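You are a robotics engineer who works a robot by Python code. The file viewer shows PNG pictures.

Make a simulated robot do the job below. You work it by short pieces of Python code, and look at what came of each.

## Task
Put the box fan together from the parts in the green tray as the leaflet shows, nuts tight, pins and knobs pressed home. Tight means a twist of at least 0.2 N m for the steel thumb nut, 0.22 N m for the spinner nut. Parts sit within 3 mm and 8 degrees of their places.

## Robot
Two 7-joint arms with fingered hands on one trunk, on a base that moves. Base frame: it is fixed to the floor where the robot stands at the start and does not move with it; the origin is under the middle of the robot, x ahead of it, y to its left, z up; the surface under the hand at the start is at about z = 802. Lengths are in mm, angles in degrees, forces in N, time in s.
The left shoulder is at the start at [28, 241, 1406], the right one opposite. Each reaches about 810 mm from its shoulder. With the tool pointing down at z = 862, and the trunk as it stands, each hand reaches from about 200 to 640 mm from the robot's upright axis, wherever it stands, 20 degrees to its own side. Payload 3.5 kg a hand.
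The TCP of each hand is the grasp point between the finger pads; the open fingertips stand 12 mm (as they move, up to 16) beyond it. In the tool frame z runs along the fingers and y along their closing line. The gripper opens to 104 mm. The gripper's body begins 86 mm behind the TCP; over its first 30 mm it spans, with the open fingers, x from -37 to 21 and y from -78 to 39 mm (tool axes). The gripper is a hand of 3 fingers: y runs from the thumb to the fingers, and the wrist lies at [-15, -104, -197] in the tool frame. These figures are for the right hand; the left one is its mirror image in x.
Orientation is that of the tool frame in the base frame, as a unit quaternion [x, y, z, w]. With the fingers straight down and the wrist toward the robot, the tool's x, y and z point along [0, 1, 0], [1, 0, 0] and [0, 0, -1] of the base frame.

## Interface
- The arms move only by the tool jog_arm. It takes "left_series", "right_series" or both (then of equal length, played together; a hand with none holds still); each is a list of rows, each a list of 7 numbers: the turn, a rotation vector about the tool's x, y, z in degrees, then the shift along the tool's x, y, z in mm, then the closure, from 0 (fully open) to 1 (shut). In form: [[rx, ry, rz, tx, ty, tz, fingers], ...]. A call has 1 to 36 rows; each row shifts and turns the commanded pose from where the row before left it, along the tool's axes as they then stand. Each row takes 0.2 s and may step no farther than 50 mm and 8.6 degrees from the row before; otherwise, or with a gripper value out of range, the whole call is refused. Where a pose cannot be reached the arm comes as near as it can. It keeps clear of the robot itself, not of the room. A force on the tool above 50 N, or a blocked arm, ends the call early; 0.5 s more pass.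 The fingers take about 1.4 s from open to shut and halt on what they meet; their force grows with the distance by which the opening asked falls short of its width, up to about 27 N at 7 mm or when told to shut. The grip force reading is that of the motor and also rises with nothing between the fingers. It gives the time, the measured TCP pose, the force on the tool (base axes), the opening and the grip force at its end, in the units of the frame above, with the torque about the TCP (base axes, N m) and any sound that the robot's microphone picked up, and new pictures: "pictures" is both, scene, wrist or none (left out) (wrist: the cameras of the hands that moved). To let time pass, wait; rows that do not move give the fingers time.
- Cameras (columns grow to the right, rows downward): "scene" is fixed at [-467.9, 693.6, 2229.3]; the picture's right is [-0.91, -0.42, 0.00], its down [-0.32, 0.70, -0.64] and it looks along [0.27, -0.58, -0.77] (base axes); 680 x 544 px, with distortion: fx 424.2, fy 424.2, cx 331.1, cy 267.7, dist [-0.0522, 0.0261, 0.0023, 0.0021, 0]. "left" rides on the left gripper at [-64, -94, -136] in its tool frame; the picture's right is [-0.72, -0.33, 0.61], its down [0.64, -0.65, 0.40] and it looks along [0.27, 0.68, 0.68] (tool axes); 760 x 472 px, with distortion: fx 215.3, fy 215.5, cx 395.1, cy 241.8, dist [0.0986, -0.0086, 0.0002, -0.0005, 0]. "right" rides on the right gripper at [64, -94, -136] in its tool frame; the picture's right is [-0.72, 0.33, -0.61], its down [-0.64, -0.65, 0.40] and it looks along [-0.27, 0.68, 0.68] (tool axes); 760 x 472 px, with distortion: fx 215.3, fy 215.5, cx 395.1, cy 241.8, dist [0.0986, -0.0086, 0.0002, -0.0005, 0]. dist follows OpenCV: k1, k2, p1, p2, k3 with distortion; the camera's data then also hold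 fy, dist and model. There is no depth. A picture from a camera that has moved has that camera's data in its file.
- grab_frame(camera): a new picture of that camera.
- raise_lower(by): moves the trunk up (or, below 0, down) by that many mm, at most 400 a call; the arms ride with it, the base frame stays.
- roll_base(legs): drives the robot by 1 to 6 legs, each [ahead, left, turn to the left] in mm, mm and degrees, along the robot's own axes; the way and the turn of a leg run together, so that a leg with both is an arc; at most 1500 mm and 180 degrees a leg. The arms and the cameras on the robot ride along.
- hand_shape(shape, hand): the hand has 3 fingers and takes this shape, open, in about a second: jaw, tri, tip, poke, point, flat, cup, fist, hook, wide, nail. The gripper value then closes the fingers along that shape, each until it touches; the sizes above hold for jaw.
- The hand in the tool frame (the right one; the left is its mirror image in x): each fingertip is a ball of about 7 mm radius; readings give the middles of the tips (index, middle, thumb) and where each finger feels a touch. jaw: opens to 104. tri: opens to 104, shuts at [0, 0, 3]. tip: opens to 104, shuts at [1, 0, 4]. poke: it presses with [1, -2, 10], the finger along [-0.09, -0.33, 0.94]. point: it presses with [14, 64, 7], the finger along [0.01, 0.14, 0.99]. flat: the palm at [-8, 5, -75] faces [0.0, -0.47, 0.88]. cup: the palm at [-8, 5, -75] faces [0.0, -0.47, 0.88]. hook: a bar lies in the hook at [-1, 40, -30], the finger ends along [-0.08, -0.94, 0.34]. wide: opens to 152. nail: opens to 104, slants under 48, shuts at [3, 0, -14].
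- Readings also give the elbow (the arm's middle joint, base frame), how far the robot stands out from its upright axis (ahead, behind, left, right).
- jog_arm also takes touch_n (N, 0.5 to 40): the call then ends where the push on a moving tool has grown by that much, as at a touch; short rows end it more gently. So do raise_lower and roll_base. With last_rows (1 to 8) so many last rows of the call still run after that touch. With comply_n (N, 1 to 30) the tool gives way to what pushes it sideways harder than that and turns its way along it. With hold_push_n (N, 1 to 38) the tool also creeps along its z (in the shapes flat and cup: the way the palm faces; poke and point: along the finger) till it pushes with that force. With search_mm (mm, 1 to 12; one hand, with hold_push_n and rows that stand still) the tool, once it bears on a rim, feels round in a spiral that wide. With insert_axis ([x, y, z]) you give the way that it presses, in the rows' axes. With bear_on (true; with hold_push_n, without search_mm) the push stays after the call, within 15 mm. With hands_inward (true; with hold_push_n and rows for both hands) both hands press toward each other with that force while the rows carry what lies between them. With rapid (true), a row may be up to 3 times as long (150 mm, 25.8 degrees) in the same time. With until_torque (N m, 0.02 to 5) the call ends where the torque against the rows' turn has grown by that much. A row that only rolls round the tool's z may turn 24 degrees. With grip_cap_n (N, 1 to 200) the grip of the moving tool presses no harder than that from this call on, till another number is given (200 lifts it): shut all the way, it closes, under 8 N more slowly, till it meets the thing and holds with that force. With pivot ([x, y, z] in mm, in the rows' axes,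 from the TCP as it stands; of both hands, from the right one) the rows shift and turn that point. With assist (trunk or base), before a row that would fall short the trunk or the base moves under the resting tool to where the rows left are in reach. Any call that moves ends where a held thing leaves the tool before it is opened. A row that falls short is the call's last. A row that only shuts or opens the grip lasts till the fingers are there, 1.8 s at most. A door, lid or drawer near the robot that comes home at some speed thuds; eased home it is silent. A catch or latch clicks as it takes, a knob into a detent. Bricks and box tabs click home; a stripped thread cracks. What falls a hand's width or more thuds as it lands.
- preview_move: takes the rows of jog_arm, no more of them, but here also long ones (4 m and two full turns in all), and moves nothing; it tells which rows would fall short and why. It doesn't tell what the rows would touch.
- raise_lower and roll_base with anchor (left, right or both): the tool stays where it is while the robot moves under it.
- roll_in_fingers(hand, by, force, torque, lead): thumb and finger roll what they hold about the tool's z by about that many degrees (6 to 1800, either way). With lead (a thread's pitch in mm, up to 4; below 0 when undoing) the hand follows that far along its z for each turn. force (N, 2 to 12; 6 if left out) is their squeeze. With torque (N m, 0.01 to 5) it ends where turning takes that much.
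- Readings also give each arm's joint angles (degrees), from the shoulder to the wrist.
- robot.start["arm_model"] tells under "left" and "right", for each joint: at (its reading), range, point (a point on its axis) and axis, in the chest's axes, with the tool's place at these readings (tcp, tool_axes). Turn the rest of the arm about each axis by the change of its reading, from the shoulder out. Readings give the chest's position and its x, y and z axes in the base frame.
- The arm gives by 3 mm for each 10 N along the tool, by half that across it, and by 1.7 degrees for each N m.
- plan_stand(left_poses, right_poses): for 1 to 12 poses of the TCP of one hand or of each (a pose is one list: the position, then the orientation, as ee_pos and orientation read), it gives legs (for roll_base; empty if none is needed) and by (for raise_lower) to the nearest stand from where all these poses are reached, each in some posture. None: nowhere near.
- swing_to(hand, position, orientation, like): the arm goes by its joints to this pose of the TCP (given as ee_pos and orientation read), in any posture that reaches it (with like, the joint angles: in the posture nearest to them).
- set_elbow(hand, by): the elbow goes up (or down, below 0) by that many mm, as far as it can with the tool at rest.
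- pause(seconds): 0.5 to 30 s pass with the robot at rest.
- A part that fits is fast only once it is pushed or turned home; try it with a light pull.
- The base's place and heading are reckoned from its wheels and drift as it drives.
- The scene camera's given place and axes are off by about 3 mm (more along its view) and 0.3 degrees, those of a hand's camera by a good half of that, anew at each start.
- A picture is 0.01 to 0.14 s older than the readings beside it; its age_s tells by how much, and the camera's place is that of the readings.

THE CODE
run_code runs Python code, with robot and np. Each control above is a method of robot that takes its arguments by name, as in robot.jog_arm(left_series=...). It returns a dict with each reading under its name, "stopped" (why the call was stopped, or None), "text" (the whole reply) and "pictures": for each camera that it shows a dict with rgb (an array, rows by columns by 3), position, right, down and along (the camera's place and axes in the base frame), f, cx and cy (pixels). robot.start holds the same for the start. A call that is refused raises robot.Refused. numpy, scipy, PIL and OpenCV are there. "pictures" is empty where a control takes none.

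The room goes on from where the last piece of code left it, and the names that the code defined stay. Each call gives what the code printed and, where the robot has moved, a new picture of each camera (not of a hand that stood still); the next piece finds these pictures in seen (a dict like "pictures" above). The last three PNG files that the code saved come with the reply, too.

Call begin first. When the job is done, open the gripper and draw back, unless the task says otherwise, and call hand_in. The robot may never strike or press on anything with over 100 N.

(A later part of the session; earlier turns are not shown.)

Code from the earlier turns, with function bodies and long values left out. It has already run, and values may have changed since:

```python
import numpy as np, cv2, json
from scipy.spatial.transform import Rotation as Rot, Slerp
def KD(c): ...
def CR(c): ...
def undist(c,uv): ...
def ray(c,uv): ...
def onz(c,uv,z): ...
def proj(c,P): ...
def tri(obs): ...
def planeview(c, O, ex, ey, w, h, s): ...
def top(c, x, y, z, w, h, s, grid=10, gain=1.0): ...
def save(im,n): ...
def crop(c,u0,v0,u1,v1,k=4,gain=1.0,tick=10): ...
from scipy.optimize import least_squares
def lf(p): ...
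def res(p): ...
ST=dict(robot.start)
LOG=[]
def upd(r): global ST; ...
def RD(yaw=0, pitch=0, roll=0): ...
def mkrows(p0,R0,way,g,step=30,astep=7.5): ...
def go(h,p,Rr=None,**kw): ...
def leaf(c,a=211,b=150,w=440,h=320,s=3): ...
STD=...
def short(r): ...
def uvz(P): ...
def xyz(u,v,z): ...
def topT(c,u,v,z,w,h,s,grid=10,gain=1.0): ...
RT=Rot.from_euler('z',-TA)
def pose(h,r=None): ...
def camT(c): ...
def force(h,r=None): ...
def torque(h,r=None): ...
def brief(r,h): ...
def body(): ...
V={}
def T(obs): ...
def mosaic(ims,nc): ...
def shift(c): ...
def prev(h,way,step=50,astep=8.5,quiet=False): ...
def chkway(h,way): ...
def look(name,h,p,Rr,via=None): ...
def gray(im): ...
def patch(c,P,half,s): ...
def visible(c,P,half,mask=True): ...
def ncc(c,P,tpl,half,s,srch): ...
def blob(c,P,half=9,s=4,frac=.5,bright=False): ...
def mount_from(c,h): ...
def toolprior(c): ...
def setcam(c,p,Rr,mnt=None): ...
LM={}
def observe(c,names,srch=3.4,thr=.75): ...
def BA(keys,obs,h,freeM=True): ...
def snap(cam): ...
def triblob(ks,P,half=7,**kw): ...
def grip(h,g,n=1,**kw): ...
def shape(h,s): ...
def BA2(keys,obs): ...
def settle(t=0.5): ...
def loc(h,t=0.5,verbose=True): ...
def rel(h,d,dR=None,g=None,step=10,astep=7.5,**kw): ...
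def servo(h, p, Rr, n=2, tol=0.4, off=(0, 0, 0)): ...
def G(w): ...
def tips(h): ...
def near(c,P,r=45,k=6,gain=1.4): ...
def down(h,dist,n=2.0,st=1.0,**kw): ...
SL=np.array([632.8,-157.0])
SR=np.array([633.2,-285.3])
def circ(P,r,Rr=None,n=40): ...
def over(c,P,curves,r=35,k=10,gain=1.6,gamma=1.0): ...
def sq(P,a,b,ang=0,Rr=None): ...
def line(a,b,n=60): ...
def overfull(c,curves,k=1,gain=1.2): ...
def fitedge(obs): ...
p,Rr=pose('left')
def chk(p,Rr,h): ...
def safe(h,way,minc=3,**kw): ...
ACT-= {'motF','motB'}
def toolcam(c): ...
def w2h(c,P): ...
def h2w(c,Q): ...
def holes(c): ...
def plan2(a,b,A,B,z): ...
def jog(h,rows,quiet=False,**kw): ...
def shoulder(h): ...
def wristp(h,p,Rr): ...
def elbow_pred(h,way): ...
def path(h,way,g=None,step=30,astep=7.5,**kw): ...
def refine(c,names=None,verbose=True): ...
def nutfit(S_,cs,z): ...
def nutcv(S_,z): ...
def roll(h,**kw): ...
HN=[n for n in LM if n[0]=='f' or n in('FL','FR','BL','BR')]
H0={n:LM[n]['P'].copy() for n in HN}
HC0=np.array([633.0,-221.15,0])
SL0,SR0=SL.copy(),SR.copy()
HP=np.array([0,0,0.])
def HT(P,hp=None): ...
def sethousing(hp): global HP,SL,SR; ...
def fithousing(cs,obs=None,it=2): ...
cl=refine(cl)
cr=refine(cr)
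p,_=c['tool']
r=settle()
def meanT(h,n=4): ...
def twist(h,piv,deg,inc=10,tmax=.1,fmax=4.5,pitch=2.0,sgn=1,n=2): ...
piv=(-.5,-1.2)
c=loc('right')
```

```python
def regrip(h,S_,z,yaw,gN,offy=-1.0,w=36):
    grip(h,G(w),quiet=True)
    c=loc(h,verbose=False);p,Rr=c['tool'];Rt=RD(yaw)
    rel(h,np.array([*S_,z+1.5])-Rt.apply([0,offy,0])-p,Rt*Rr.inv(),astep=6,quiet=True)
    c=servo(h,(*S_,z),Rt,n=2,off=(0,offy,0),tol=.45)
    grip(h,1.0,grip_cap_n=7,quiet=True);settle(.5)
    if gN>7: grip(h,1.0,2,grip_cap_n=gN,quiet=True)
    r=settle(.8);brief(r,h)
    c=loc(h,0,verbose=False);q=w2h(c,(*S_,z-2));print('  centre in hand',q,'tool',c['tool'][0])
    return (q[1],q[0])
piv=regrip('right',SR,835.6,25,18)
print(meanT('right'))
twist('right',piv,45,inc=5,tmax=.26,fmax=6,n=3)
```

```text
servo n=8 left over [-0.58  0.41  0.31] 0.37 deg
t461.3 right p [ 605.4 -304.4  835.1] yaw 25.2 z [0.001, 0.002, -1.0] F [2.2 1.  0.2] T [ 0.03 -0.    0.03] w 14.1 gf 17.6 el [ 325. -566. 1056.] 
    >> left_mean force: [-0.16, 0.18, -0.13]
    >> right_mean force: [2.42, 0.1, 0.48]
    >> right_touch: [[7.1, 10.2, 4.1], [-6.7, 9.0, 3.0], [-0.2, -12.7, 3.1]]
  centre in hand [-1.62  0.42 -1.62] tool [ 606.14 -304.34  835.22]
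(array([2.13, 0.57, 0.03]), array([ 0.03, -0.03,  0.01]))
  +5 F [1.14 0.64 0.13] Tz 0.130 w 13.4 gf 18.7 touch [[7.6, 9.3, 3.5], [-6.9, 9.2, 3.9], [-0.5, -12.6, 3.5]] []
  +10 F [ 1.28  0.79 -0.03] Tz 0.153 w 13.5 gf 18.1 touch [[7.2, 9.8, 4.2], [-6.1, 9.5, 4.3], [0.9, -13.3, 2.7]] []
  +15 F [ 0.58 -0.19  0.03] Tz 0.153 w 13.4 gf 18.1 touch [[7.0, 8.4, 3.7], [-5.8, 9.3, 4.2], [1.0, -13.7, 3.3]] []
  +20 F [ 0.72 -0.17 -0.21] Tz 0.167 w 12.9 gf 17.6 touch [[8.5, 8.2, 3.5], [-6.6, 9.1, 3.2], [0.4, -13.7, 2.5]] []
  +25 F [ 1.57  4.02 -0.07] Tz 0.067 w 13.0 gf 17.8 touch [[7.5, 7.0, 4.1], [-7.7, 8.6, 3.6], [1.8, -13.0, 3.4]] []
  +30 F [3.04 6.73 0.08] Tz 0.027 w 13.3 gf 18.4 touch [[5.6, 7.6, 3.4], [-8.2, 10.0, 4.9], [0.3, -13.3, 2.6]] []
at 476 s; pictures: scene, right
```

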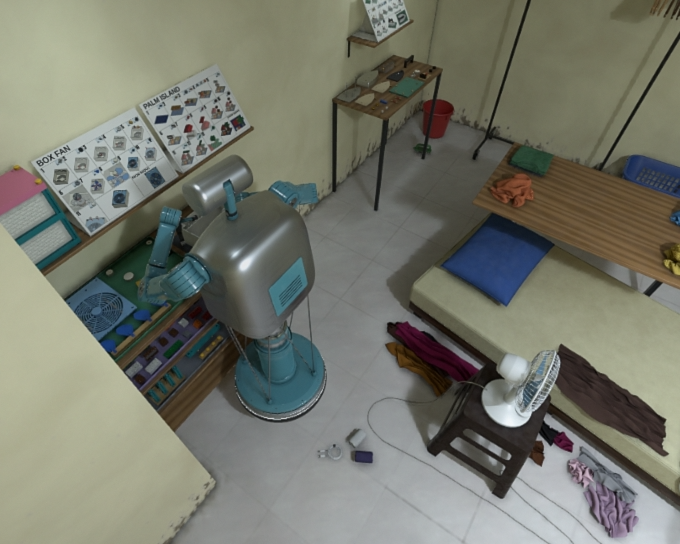

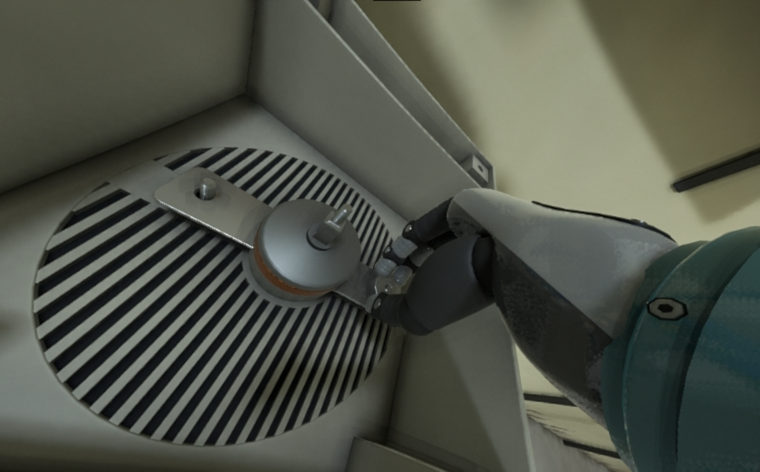

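```python
KNOWN={h+k for h in('left','right') for k in('_mean force','_touch')}
def upd(r):
    global ST
    ST=r;LOG.append(r['text'])
    for ln in r['text'].split('\n'):
        k=ln.split(':')[0]
        if k not in STD and k not in KNOWN and not k.startswith('stopped'): print('    !!',ln)
    return r
def brief(r,h):
    p,Rr=pose(h,r); M=Rr.as_matrix()
    F=RT.apply(r[h+'_mean force']) if h+'_mean force' in r else force(h,r)
    print('t%.1f'%r['time_s'],h,'p',np.round(p,1),'yaw %.1f'%np.degrees(np.arctan2(M[1,1],M[0,1])),'z',np.round(M[:,2],3).tolist(),'F',np.round(F,1),'T',np.round(torque(h,r),2),'w',r[h+'_grip_width'],'gf',r[h+'_grip_force'],'el',np.round(RT.apply(r[h+'_elbow'])),('touch '+str(r[h+'_touch'])) if h+'_touch' in r else '','STOP:'+str(r['stopped'])[:110] if r['stopped'] else '')
tips('right')
c1=snap('right');l1=snap('left')
grip('right',G(40));settle();tips('right')
c2=snap('right');l2=snap('left')
fithousing([c2,l2])
save(mosaic([over(refine(cc),(*SR,830),[],r=35,gain=1.8) for cc in(c1,l1,c2,l2)],2),'a.png')
```

```text
tips [[9.1, 11.5, 3.2], [-9.5, 14.2, 5.7], [1.1, -18.4, 3.1]]
t478.2 right p [ 607.4 -301.9  835.9] yaw -4.8 z [-0.004, 0.004, -1.0] F [0.1 0.5 0.1] T [ 0.03 -0.01 -0.01] w 41.2 gf 0.0 el [ 334. -530. 1005.]  
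  tips [[8.8, 25.3, 4.2], [-9.2, 27.3, 4.5], [-0.2, -27.5, 3.7]]
housing [-32.11 -20.11   2.85] n [6, 7] cost 8.1
  refine n=6 med 0.09 corr [ 0.21 -0.36 -0.56  0.13  0.05 -0.04] tool [ 606.5  -302.96  835.53]
  refine n=7 med 0.14 corr [ 0.73  0.09 -2.19  0.02  0.08  0.  ] tool [660.42 -58.8  946.77]
  refine n=6 med 0.25 corr [-0.11 -0.26 -0.32  0.21  0.08  0.06] tool [ 606.87 -302.13  835.47]
  refine n=7 med 0.18 corr [ 0.12  0.32 -1.59  0.07  0.12 -0.07] tool [659.52 -59.12 947.48]
at 479 s; pictures: scene, right, a.png
```

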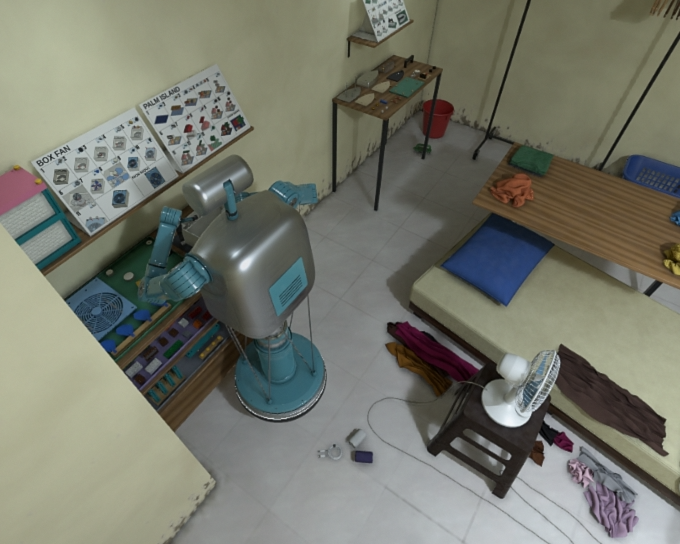

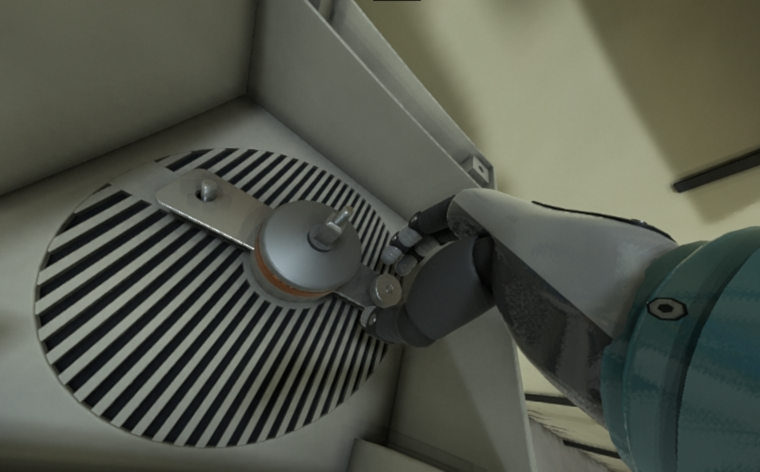

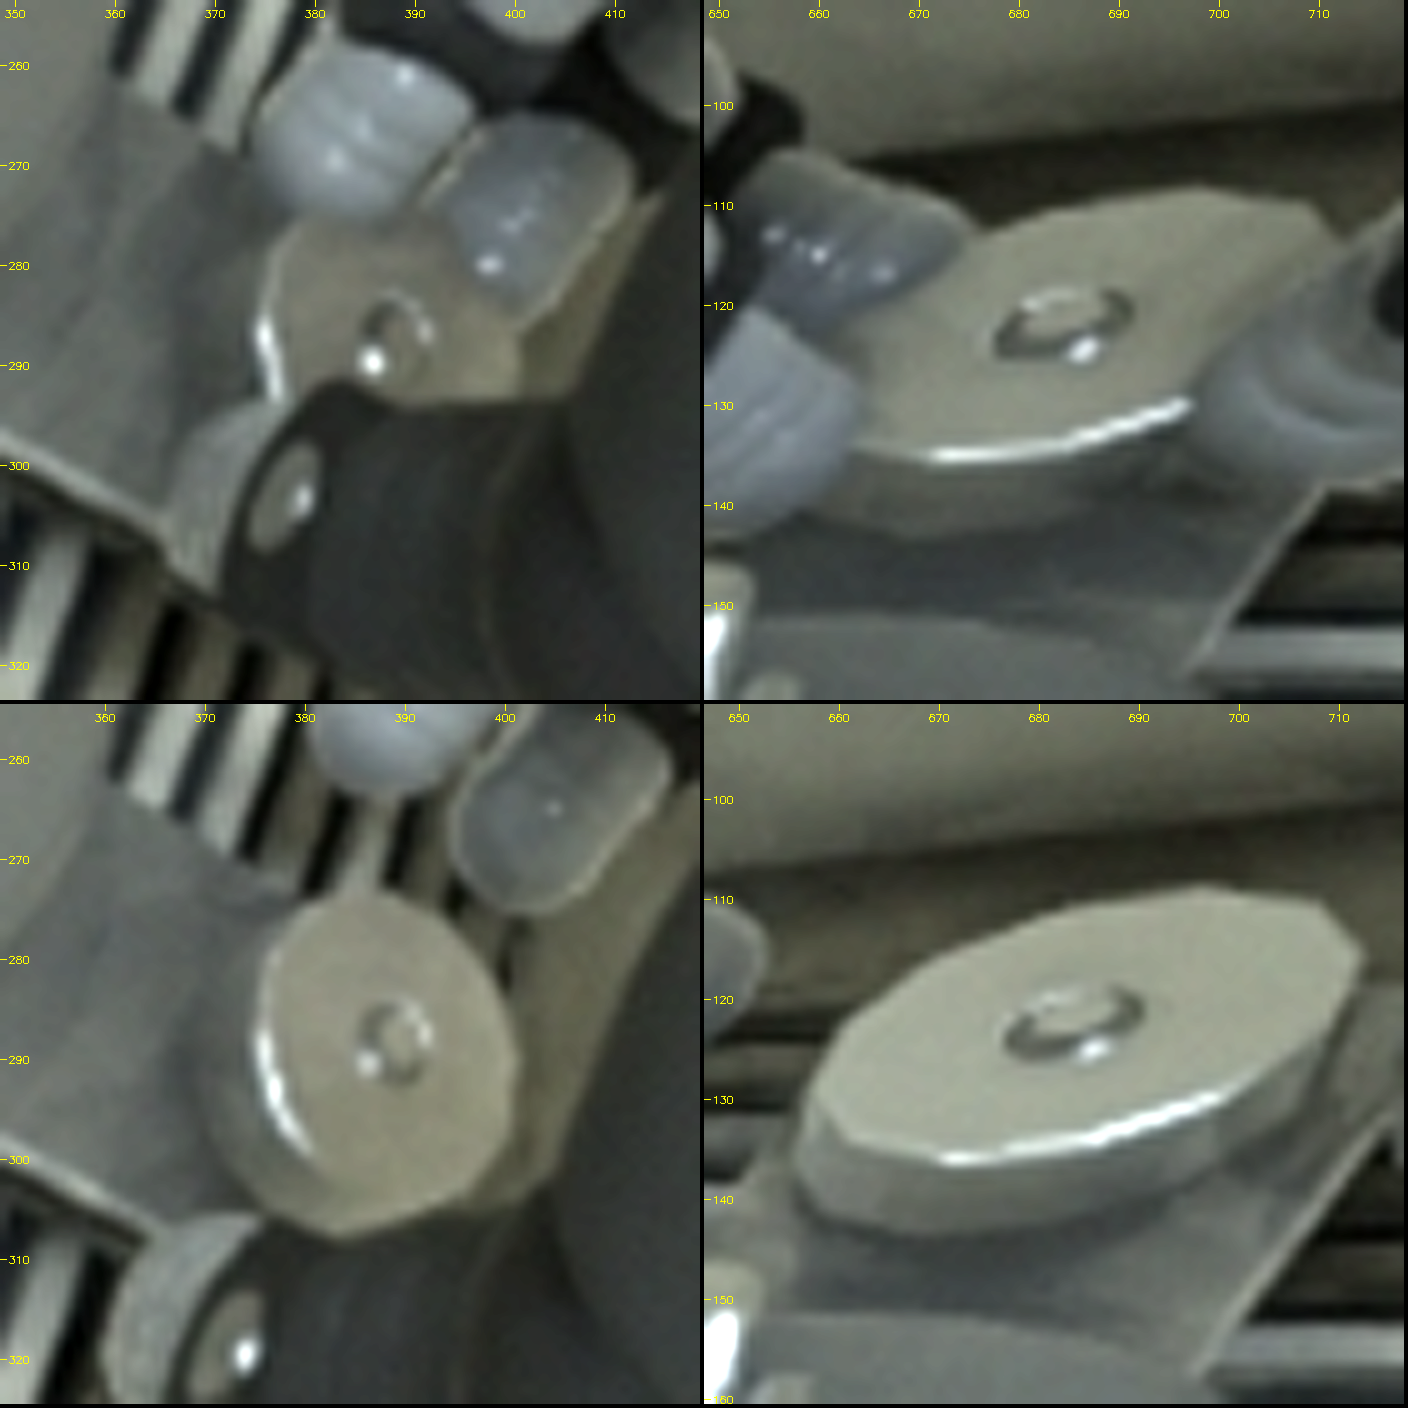

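```python
from scipy.ndimage import map_coordinates
def phase(c,S_,z,a0,a1,R0=12.7,N=12,verbose=False):
    g=gray(c['rgb']);th=np.radians(np.arange(a0,a1,1.5));rr=np.arange(R0-3,R0+3,.05)
    P=np.stack([S_[0]+np.outer(np.cos(th),rr),S_[1]+np.outer(np.sin(th),rr),np.full((len(th),len(rr)),z)],-1)
    uv=proj(c,P);I=map_coordinates(g,[uv[...,1],uv[...,0]],order=3)
    hi=I[:,:15].mean(1);lo=I[:,-15:].mean(1)
    fr=np.clip((I-lo[:,None])/(hi-lo)[:,None],0,1);r_=rr[0]+fr.sum(1)*.05
    ok=(hi-lo)>12
    best=[]
    for ph in np.arange(0,360/N,.5):
        d=(np.degrees(th)-ph)%(360/N)-180/N;m=np.cos(np.pi/N)/np.cos(np.radians(d))
        A=np.stack([np.ones_like(th),np.cos(th),np.sin(th),np.cos(2*th),np.sin(2*th)],1)[ok];y=(r_-R0*m)[ok]
        e=y-A@np.linalg.lstsq(A,y,rcond=None)[0];best.append((np.std(e),ph))
    return min(best)[1],round(min(best)[0],3),round(max(best)[0],3),int(ok.sum())
lref=refine(l2)
def lsame(c): 
    d=dict(lref);d['rgb']=c['rgb'];return d
for cc in(V['x1'],l1,l2,snap('left')): print(phase(lsame(cc),SR,834,-175,-70))
save(top(lref,*SR,834,40,40,16,5,1.8),'a.png')
```

```text
refine n=7 med 0.18 corr [ 0.12  0.32 -1.59  0.07  0.12 -0.07] tool [659.52 -59.12 947.48]
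(np.float64(23.5), np.float64(0.195), np.float64(0.249), 44)
(np.float64(0.0), np.float64(0.273), np.float64(0.44), 65)
(np.float64(28.0), np.float64(0.109), np.float64(0.215), 70)
(np.float64(28.0), np.float64(0.101), np.float64(0.222), 70)
at 479 s; pictures: a.png
```

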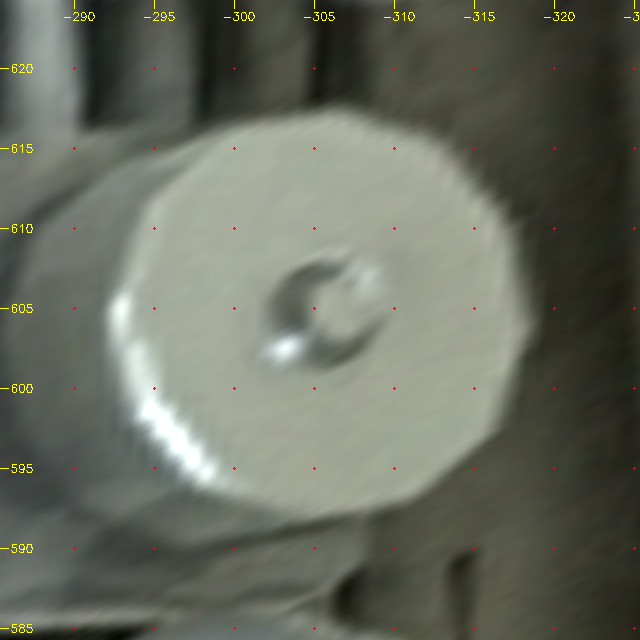

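```python
def twist(h,piv,deg,inc=5,tmax=.26,fmax=7,pitch=2.0,sgn=1,n=3,ph=None):
    done=0;F=np.zeros(3)
    while done<deg-1e-6:
        k=max(1,int(round(inc/5)));a=inc/k
        _,Rr=pose(h);s=Rr.inv().apply([F[0],F[1],0])*(.12 if np.hypot(F[0],F[1])>1.5 else 0)/k
        r=jog(h,[[0,0,sgn*a,float(s[0]),float(s[1]),pitch*a/360,1.0]]*k,pivot=[float(piv[0]),float(piv[1]),4.0],quiet=True)
        done+=inc
        F,T_=meanT(h,n)
        print('  %+d'%done,'F',F,'Tz %.3f'%T_[2],'w',ST[h+'_grip_width'],'gf',ST[h+'_grip_force'],'touch',ST.get(h+'_touch'),'ph',ph() if ph else '')
        if sgn*T_[2]>tmax or np.hypot(F[0],F[1])>fmax: return done,F,T_
    return done,F,T_
phR=lambda: tuple(map(float,phase(lsame(snap('left')),SR,834,-135,-55)))
print(phR())
piv=regrip('right',SR,835.6,25,22)
print(meanT('right'),phR())
twist('right',piv,40,ph=phR)
```

```text
(28.0, 0.058, 0.239, 54.0)
  servo n=8 left over [-0.15  0.29  0.15] 0.26 deg
t487.2 right p [ 604.3 -305.7  835.8] yaw 25.0 z [0.0, 0.0, -1.0] F [ 1.4 -0.7  0.2] T [-0.01  0.01  0.01] w 14.8 gf 18.6 el [ 321. -566. 1053.] touch [[7.1, 11.1, 4.3], [-6.2, 8.1, 4.0], [0.9, -11.9, 3.1]] 
  centre in hand [-1.14  0.78 -1.5 ] tool [ 605.63 -305.54  835.1 ]
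(array([ 0.58, -1.03, -0.  ]), array([-0.01, -0.02,  0.03])) (1.0, 0.089, 0.218, 44.0)
  +5 F [ 1.21 -0.96 -0.1 ] Tz 0.027 w 13.2 gf 22.4 touch [[8.1, 10.5, 3.5], [-4.8, 8.9, 4.6], [0.1, -11.8, 2.5]] ph (0.5, 0.084, 0.229, 45.0)
  +10 F [-0.5  -0.65  0.09] Tz 0.163 w 13.3 gf 22.3 touch [[7.1, 10.3, 4.5], [-5.2, 8.9, 3.5], [1.3, -11.3, 3.1]] ph (26.5, 0.067, 0.247, 46.0)
  +15 F [-0.26 -1.35 -0.2 ] Tz 0.187 w 13.4 gf 22.1 touch [[8.2, 10.0, 4.0], [-6.4, 8.4, 3.7], [3.1, -12.5, 2.7]] ph (18.5, 0.083, 0.204, 50.0)
  +20 F [-0.4  -0.94  0.2 ] Tz 0.180 w 13.1 gf 22.1 touch [[8.6, 10.9, 4.6], [-6.0, 9.0, 5.1], [1.5, -12.2, 4.3]] ph (13.5, 0.087, 0.21, 52.0)
  +25 F [-0.57 -0.09 -0.09] Tz 0.227 w 13.0 gf 21.9 touch [[6.0, 10.6, 3.9], [-6.5, 9.2, 5.0], [1.6, -12.3, 3.1]] ph (10.0, 0.101, 0.216, 50.0)
  +30 F [-0.35 -0.04 -0.05] Tz 0.213 w 13.0 gf 22.1 touch [[6.9, 10.6, 4.5], [-5.8, 8.8, 5.2], [1.6, -12.5, 2.7]] ph (7.0, 0.196, 0.233, 50.0)
  +35 F [-0.7  -0.38  0.05] Tz 0.240 w 13.0 gf 21.8 touch [[6.7, 11.1, 4.3], [-5.5, 9.3, 4.8], [1.8, -12.0, 2.4]] ph (19.5, 0.215, 0.257, 49.0)
  +40 F [-0.05 -0.94  0.03] Tz 0.240 w 12.8 gf 21.7 touch [[7.1, 11.0, 4.5], [-5.8, 8.8, 4.2], [2.2, -11.7, 2.6]] ph (1.0, 0.284, 0.355, 50.0)
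at 506 s; pictures: scene, right
```

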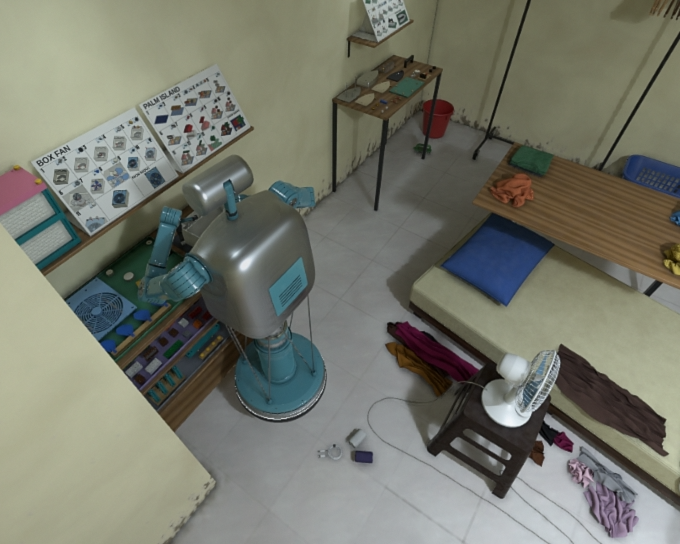

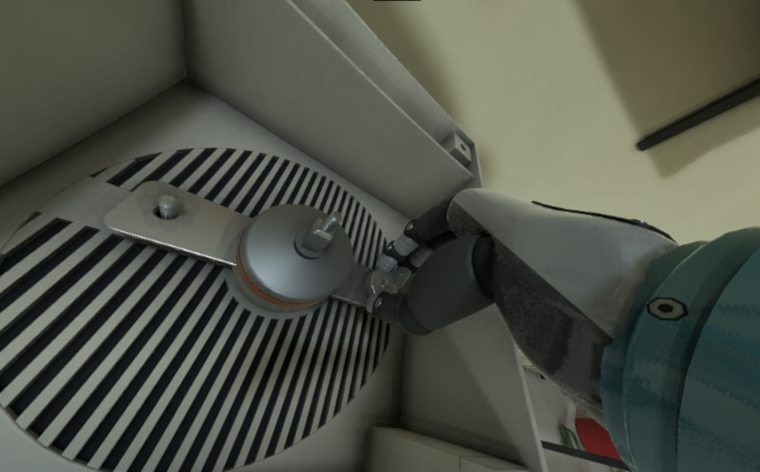

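```python
d,F,T_=twist('right',piv,15,tmax=.275,n=5)
print(meanT('right',8))
```

```text
+5 F [-0.77 -1.24 -0.02] Tz 0.252 w 12.7 gf 21.7 touch [[7.1, 10.9, 3.2], [-6.1, 8.8, 3.2], [2.3, -12.8, 3.1]] ph 
  +10 F [-1.3  -3.33 -0.05] Tz 0.264 w 12.5 gf 21.7 touch [[7.3, 10.9, 3.9], [-6.3, 9.4, 4.5], [2.1, -12.9, 2.5]] ph 
  +15 F [-1.46 -0.96 -0.01] Tz 0.280 w 12.8 gf 21.9 touch [[8.7, 10.1, 4.3], [-5.6, 8.8, 3.8], [1.9, -13.2, 2.9]] ph 
(array([-2.23, -1.57,  0.07]), array([-0.02, -0.01,  0.24]))
at 519 s; pictures: scene, right
```

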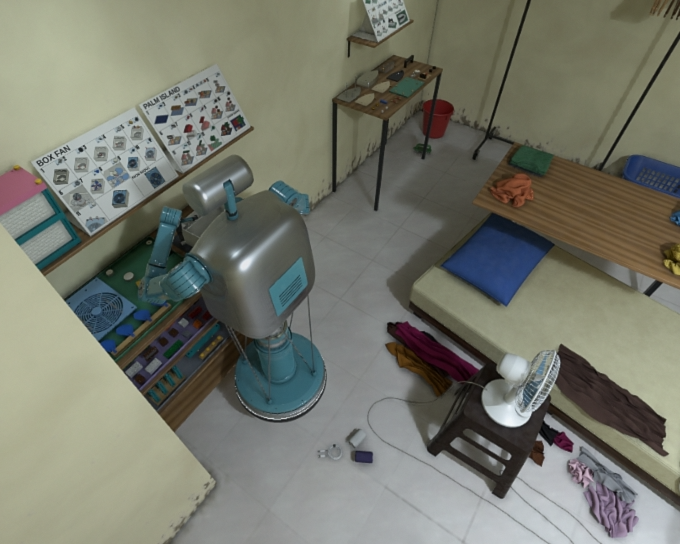

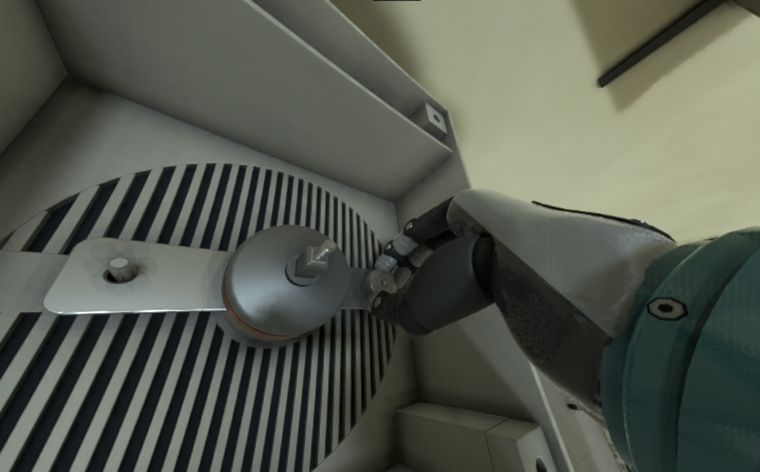

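```python
grip('right',G(32))
rel('right',(0,0,8),step=4)
safe('right',[((*SR,870),RD(-5)),((*SR,945),RD(10)),((650,-420,950),RD(25))])
cl=snap('left');cr=snap('right');fithousing([cl,cr]);cl=refine(cl);cr=refine(cr)
print(phase(cl,SR,834,-175,-70))
save(np.hstack([over(cc,(*SR,830),nutcv(SR,833.5),gain=1.8) for cc in(cr,cl)]),'a.png')
```

```text
t520.1 right p [ 603.2 -306.8  835.8] yaw -29.7 z [-0.002, 0.003, -1.0] F [-0.8 -0.9  0.1] T [0.03 0.03 0.  ] w 30.6 gf 0.1 el [ 344. -488.  962.]  
t520.9 right p [ 603.2 -307.   843.5] yaw -29.7 z [-0.004, 0.002, -1.0] F [-0.4 -0.6  0.7] T [ 0.03 -0.01 -0.02] w 31.1 gf 0.0 el [ 346. -484.  965.]  
t523.8 right p [ 650.3 -420.9  950.3] yaw 24.9 z [-0.003, -0.001, -1.0] F [-0.4  0.4 -0.1] T [-0.01  0.02 -0.02] w 31.1 gf 0.0 el [ 307. -593. 1129.]  
housing [-32.71 -20.04   2.81] n [8, 10] cost 33.9
  refine n=8 med 0.22 corr [ 0.4   0.01 -1.48  0.    0.08 -0.05] tool [659.26 -59.49 946.65]
  refine n=11 med 0.33 corr [ 0.27 -0.33  0.03  0.05  0.1  -0.2 ] tool [ 650.69 -420.63  950.15]
(np.float64(17.5), np.float64(0.179), np.float64(0.264), 42)
at 524 s; pictures: scene, right, a.png
```

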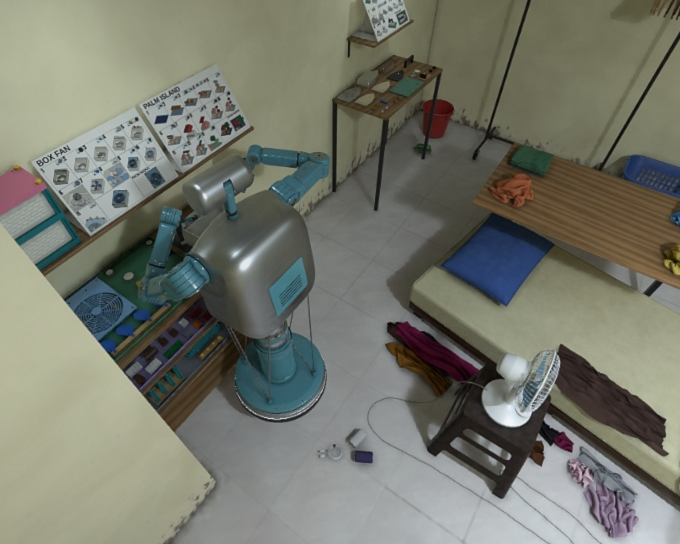

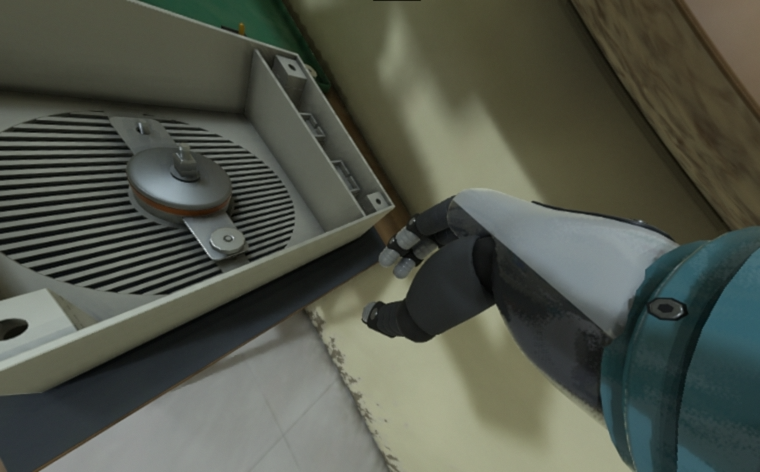

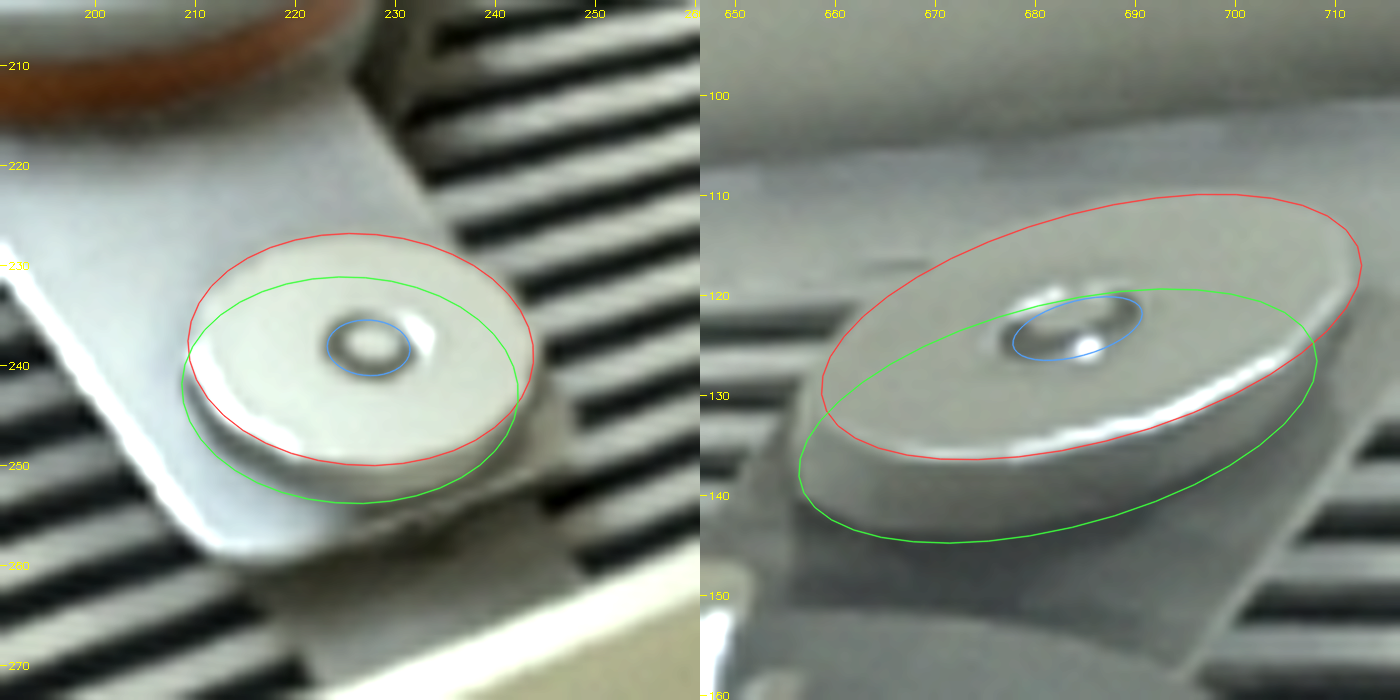

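```python
safe('left',[((700,20,930),RD(-10))])
shape('left','poke');tips('left');print(ST['left_grip_width'])
nB=LM['nutB']['P'].copy();Rp=RD(-10,10);offp=np.array([-1,-2,10.])
safe('left',[((780,0,870),Rp),(np.array([nB[0],nB[1],835])-Rp.apply(offp),Rp)])
c=servo('left',(nB[0],nB[1],824),Rp,off=offp);brief(ST,'left');tips('left')
p,Rr=c['tool'];tp=p+Rr.apply(ST['left_fingertips'][0]);print('tip',tp)
save(over(c,nB,[circ(nB,12.5),circ(nB,3),circ(tp,7)],r=45,k=8,gain=2),'a.png')
```

```text
t525.0 left p [700.1  18.7 930.3] yaw -10.3 z [0.006, 0.0, -1.0] F [-0.1  0.4  0.5] T [-0.02  0.01 -0.04] w 85.1 gf 0.1 el [476. 265. 991.]  
  tips [[-1.7, 7.1, 5.2], [9.0, -4.1, -40.8], [-12.0, 0.9, -38.3]]
0.2
Traceback (most recent call last):
  File "code76", line 5, in <module>
    safe('left',[((780,0,870),Rp),(np.array([nB[0],nB[1],835])-Rp.apply(offp),Rp)])
    ~~~~^^^^^^^^^^^^^^^^^^^^^^^^^^^^^^^^^^^^^^^^^^^^^^^^^^^^^^^^^^^^^^^^^^^^^^^^^^^
  File "code50", line 13, in safe
    if m<minc: raise Exception('clearance %.0f'%m)
               ^^^^^^^^^^^^^^^^^^^^^^^^^^^^^^^^^^^
Exception: clearance -9
at 527 s; pictures: scene, left
```

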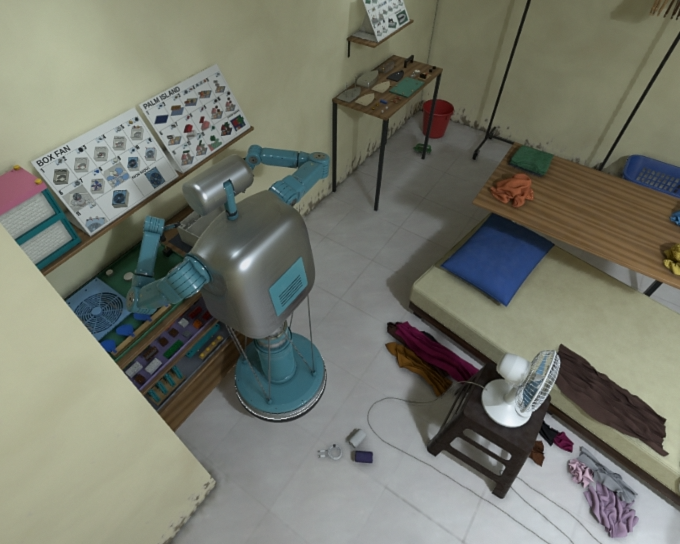

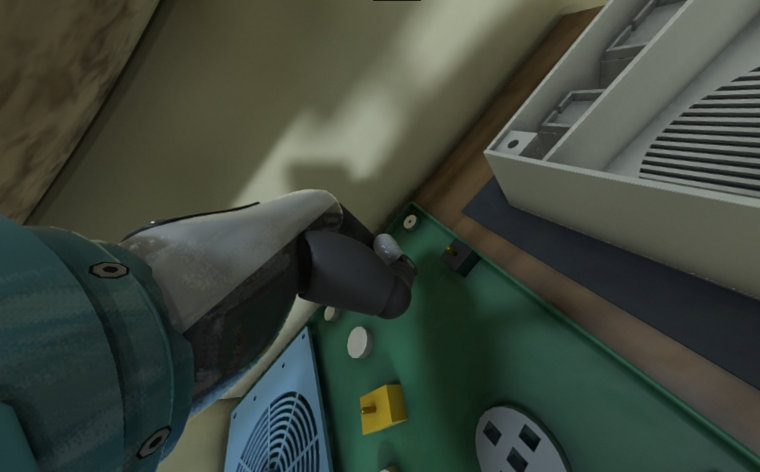

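```python
safe('left',[((780,0,870),Rp)])
settle(1);tips('left')
offp=np.array(ST['left_fingertips'][0])
safe('left',[(np.array([nB[0],nB[1],840])-Rp.apply(offp),Rp)],minc=-10,step=15)
c=servo('left',(nB[0],nB[1],832),Rp,off=offp);brief(ST,'left');tips('left')
p,Rr=c['tool'];tp=p+Rr.apply(ST['left_fingertips'][0]);print('tip',tp)
save(over(c,nB,[circ(nB,12.5),circ(nB,3),circ(tp,7)],r=45,k=8,gain=2),'a.png')
```

```text
t527.9 left p [780.8   1.3 871.3] yaw -9.7 z [0.166, -0.033, -0.986] F [ 0.4 -0.1 -0.1] T [ 0.   -0.01 -0.02] w 0.2 gf 0.0 el [473. 251. 981.]  
  tips [[-2.3, 1.0, 3.0], [9.3, -4.2, -46.9], [-5.9, -2.4, -40.1]]
t530.9 left p [867.9 -14.1 841. ] yaw -9.7 z [0.169, -0.024, -0.985] F [0.3 0.4 0.8] T [-0.03  0.   -0.02] w 0.2 gf 0.1 el [ 509.  186. 1012.]  
  servo n=1 left over [-0.05 -0.57 -0.19] 0.38 deg
t533.5 left p [868.8 -14.2 835.6] yaw -10.1 z [0.165, -0.032, -0.986] F [-0.1 -0.1 -0.4] T [ 0.01  0.02 -0.01] w 0.2 gf 0.2 el [ 508.  187. 1007.]  
  tips [[-2.3, 1.0, 3.0], [9.3, -4.2, -46.9], [-5.9, -2.4, -40.1]]
tip [868.49 -16.81 832.19]
at 534 s; pictures: scene, left, a.png
```

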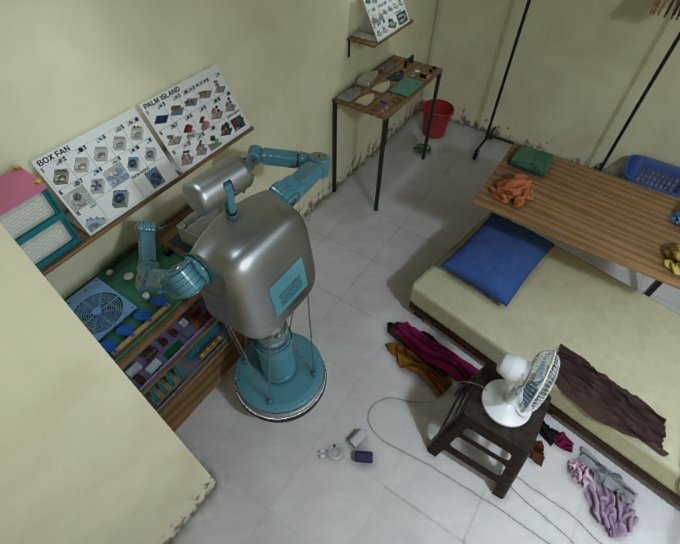

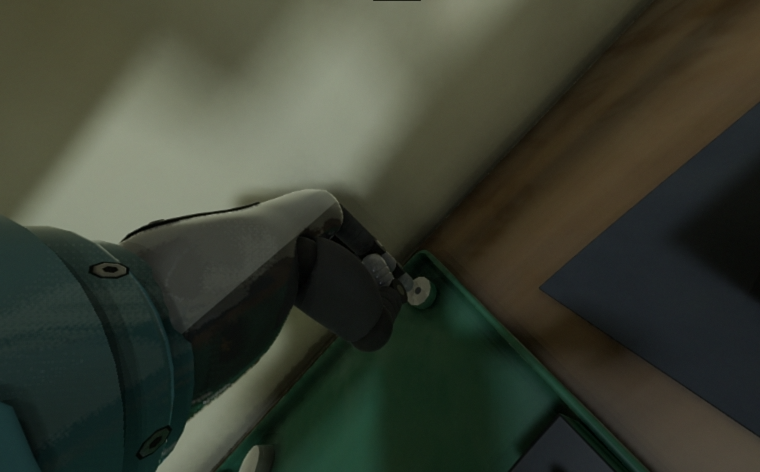

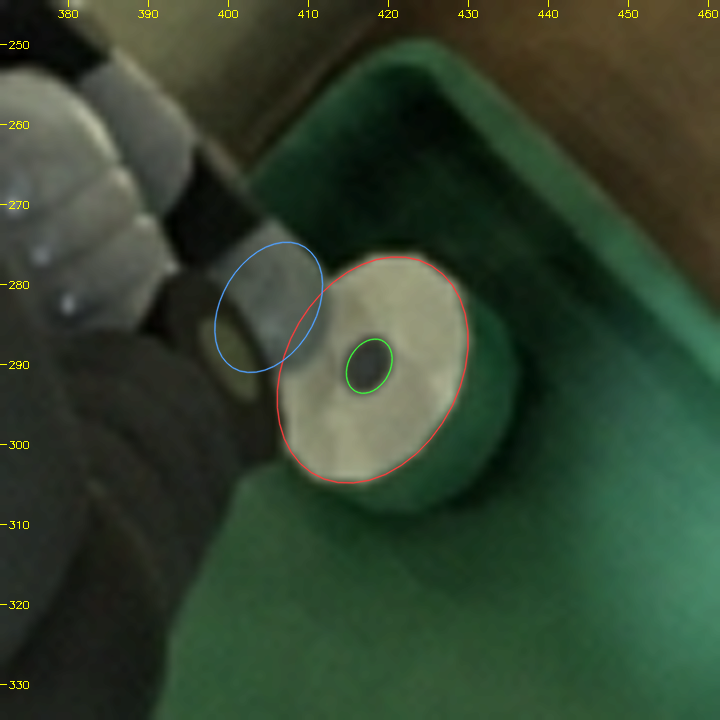

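```python
r=down('left',12,1.5,.5)
ACT.discard('nutB')
r=rel('left',(-20,12,0),step=3,hold_push_n=2.5)
c1=snap('left')
save(crop(c1,360,240,460,340,7,2),'a.png')
```

```text
t538.0 left p [866.  -14.7 826.4] yaw -10.1 z [0.165, -0.032, -0.986] F [ 0.4  0.3 -0.5] T [-0.01  0.01  0.  ] w 0.2 gf 0.1 el [ 502.  187. 1006.]  STOP:stopped in row 20 (left hand): the force on the tool changed by as much as was asked; the commanded pose now l
t540.1 left p [846.   -2.3 826.3] yaw -10.2 z [0.166, -0.033, -0.986] F [ 0.8 -0.5  1.7] T [-0.02 -0.   -0.02] w 0.2 gf 0.1 el [493. 207. 993.] touch [[-5.2, 6.3, 8.4], None, None]
at 540 s; pictures: scene, left, a.png
```

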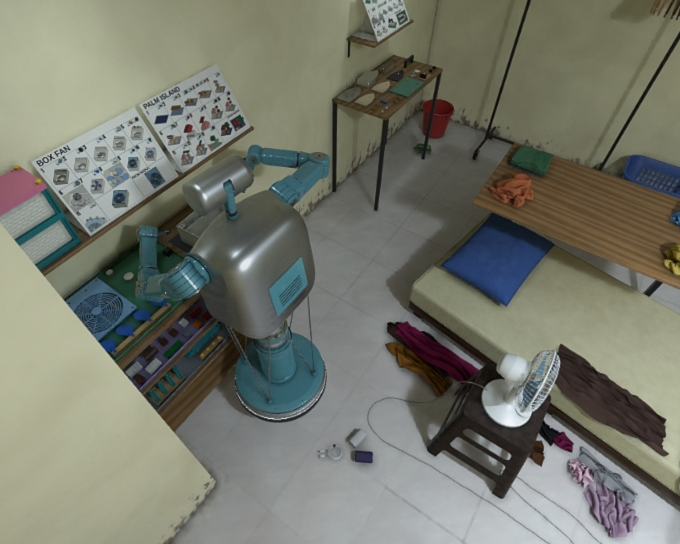

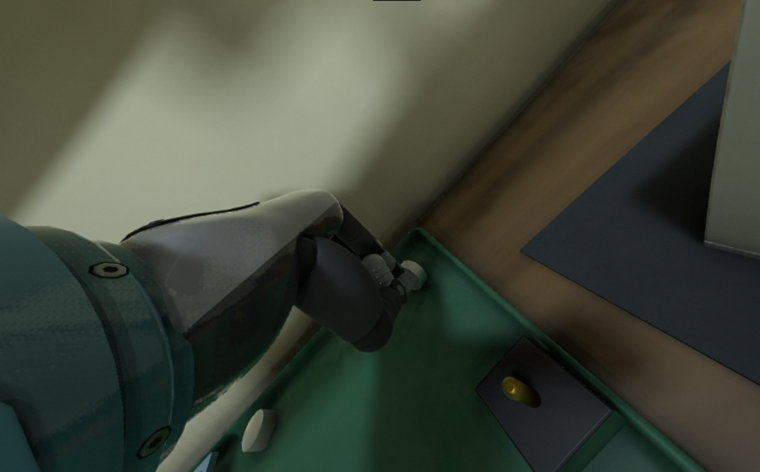

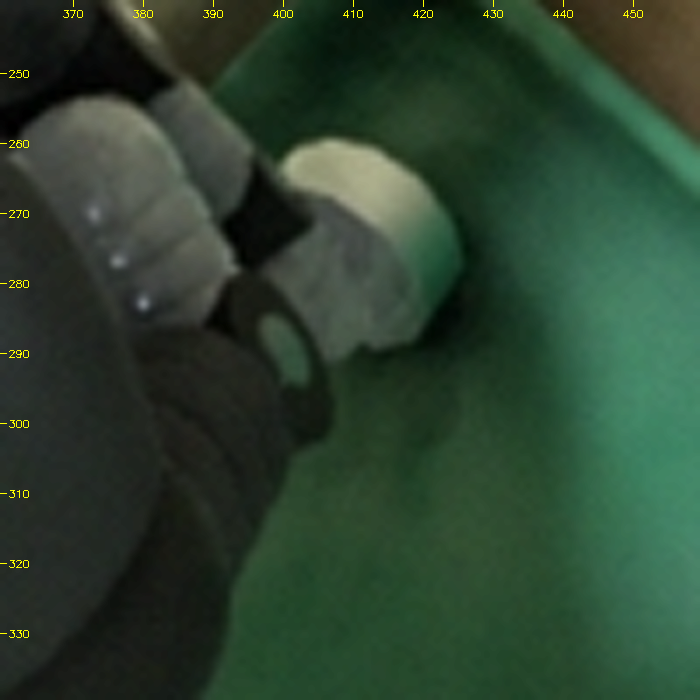

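```python
r=rel('left',(4,-2.5,2),step=1)
c1=snap('left')
r=rel('left',(2,-1,14),step=2)
settle(1)
c2=snap('left');V['n1']=c2
save(np.hstack([crop(c,360,230,460,330,7,2) for c in(c1,c2)]),'a.png')
```

```text
t542.1 left p [850.3  -5.  829.4] yaw -10.2 z [0.165, -0.029, -0.986] F [ 0.1 -0.6 -0.2] T [ 0.   -0.02 -0.03] w 0.2 gf 0.0 el [496. 201. 994.]  
t544.0 left p [852.4  -7.5 842.3] yaw -10.2 z [0.165, -0.029, -0.986] F [0.7 0.1 0.4] T [-0.    0.01 -0.01] w 0.2 gf 0.1 el [ 497.  203. 1001.]
at 545 s; pictures: scene, left, a.png
```

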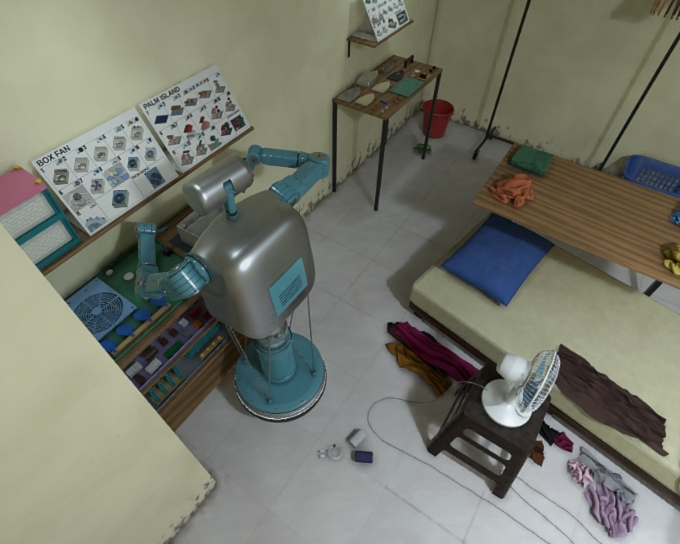

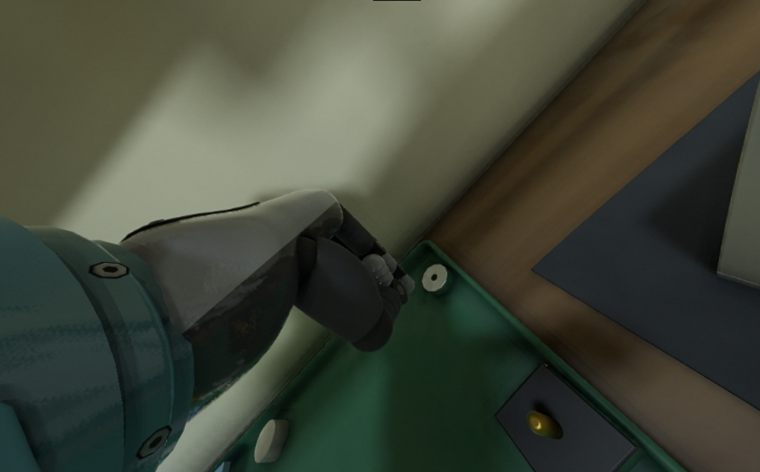

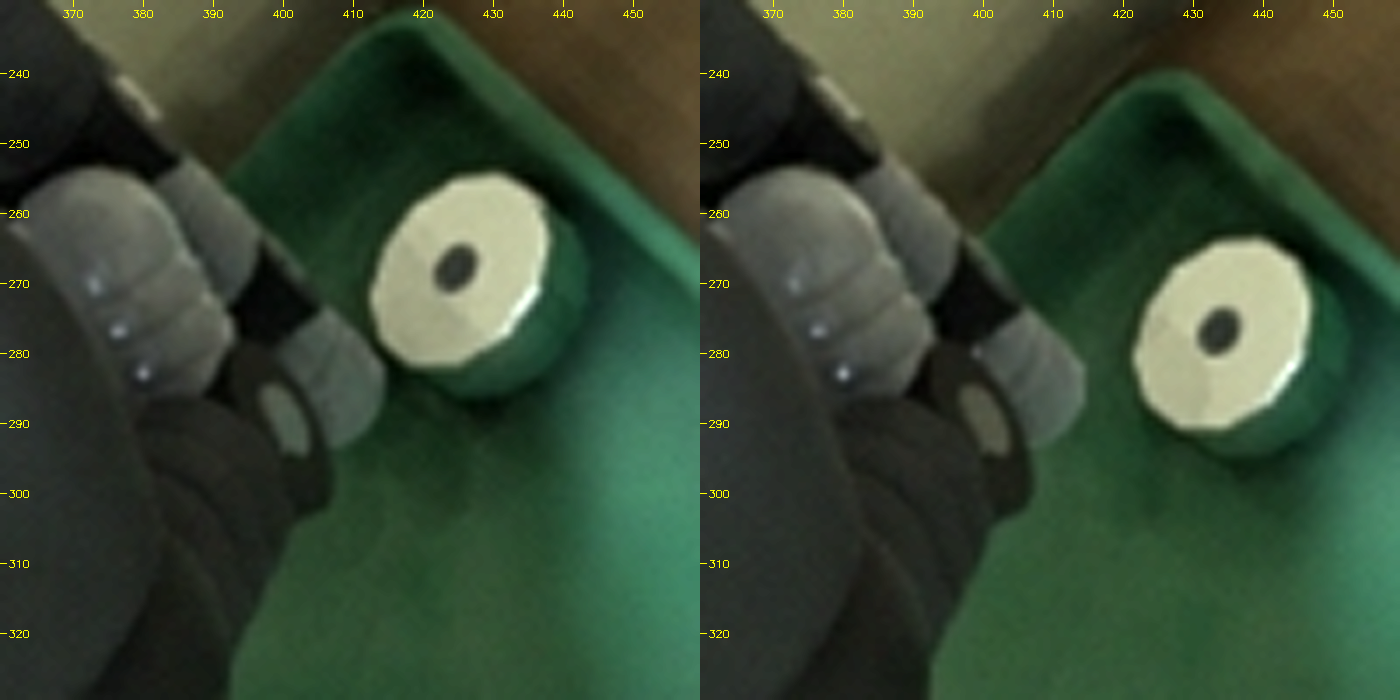

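```python
nB=blob(c2,onz(c2,(433.5,277),815.5),8)[0];print(nB)
tgt=np.array([nB[0]+23.5,nB[1]-2,835])
safe('left',[(tgt-Rp.apply(offp),Rp)],minc=-30,step=8)
c=servo('left',(tgt[0],tgt[1],828),Rp,off=offp,n=1)
p,Rr=c['tool'];tp=p+Rr.apply(offp);print('tip',tp)
r=down('left',tp[2]-813.6,1.5,1)
c=loc('left');p,Rr=c['tool'];tp=p+Rr.apply(offp);print('tip',tp);brief(ST,'left')
save(over(c,nB,[circ(nB,12.5),circ(nB,3),circ(tp,7)],r=45,k=8,gain=2),'a.png')
```

```text
[856.99 -26.29 815.5 ]
t546.4 left p [878.3 -26.2 837.2] yaw -10.2 z [0.175, -0.033, -0.984] F [-1.   0.1 -0.4] T [-0.02 -0.    0.01] w 0.2 gf 0.0 el [ 513.  170. 1018.]  
  servo n=0 left over [-0.55 -0.99  1.06] 0.47 deg
tip [881.03 -27.31 826.94]
t551.1 left p [879.1 -25.  816. ] yaw -9.7 z [0.167, -0.033, -0.985] F [ 0.9  0.3 -0.1] T [ 0.02  0.   -0.01] w 0.2 gf 0.0 el [ 512.  163. 1018.]  
  refine: no landmarks tool [879.25 -24.49 816.88]
tip [880.33 -27.01 814.1 ]
t551.6 left p [879.  -25.2 816.1] yaw -9.7 z [0.167, -0.033, -0.985] F [-0.  -0.  -0.1] T [ 0.01  0.02 -0.02] w 0.2 gf 0.1 el [ 512.  163. 1018.]
at 552 s; pictures: scene, left, a.png
```

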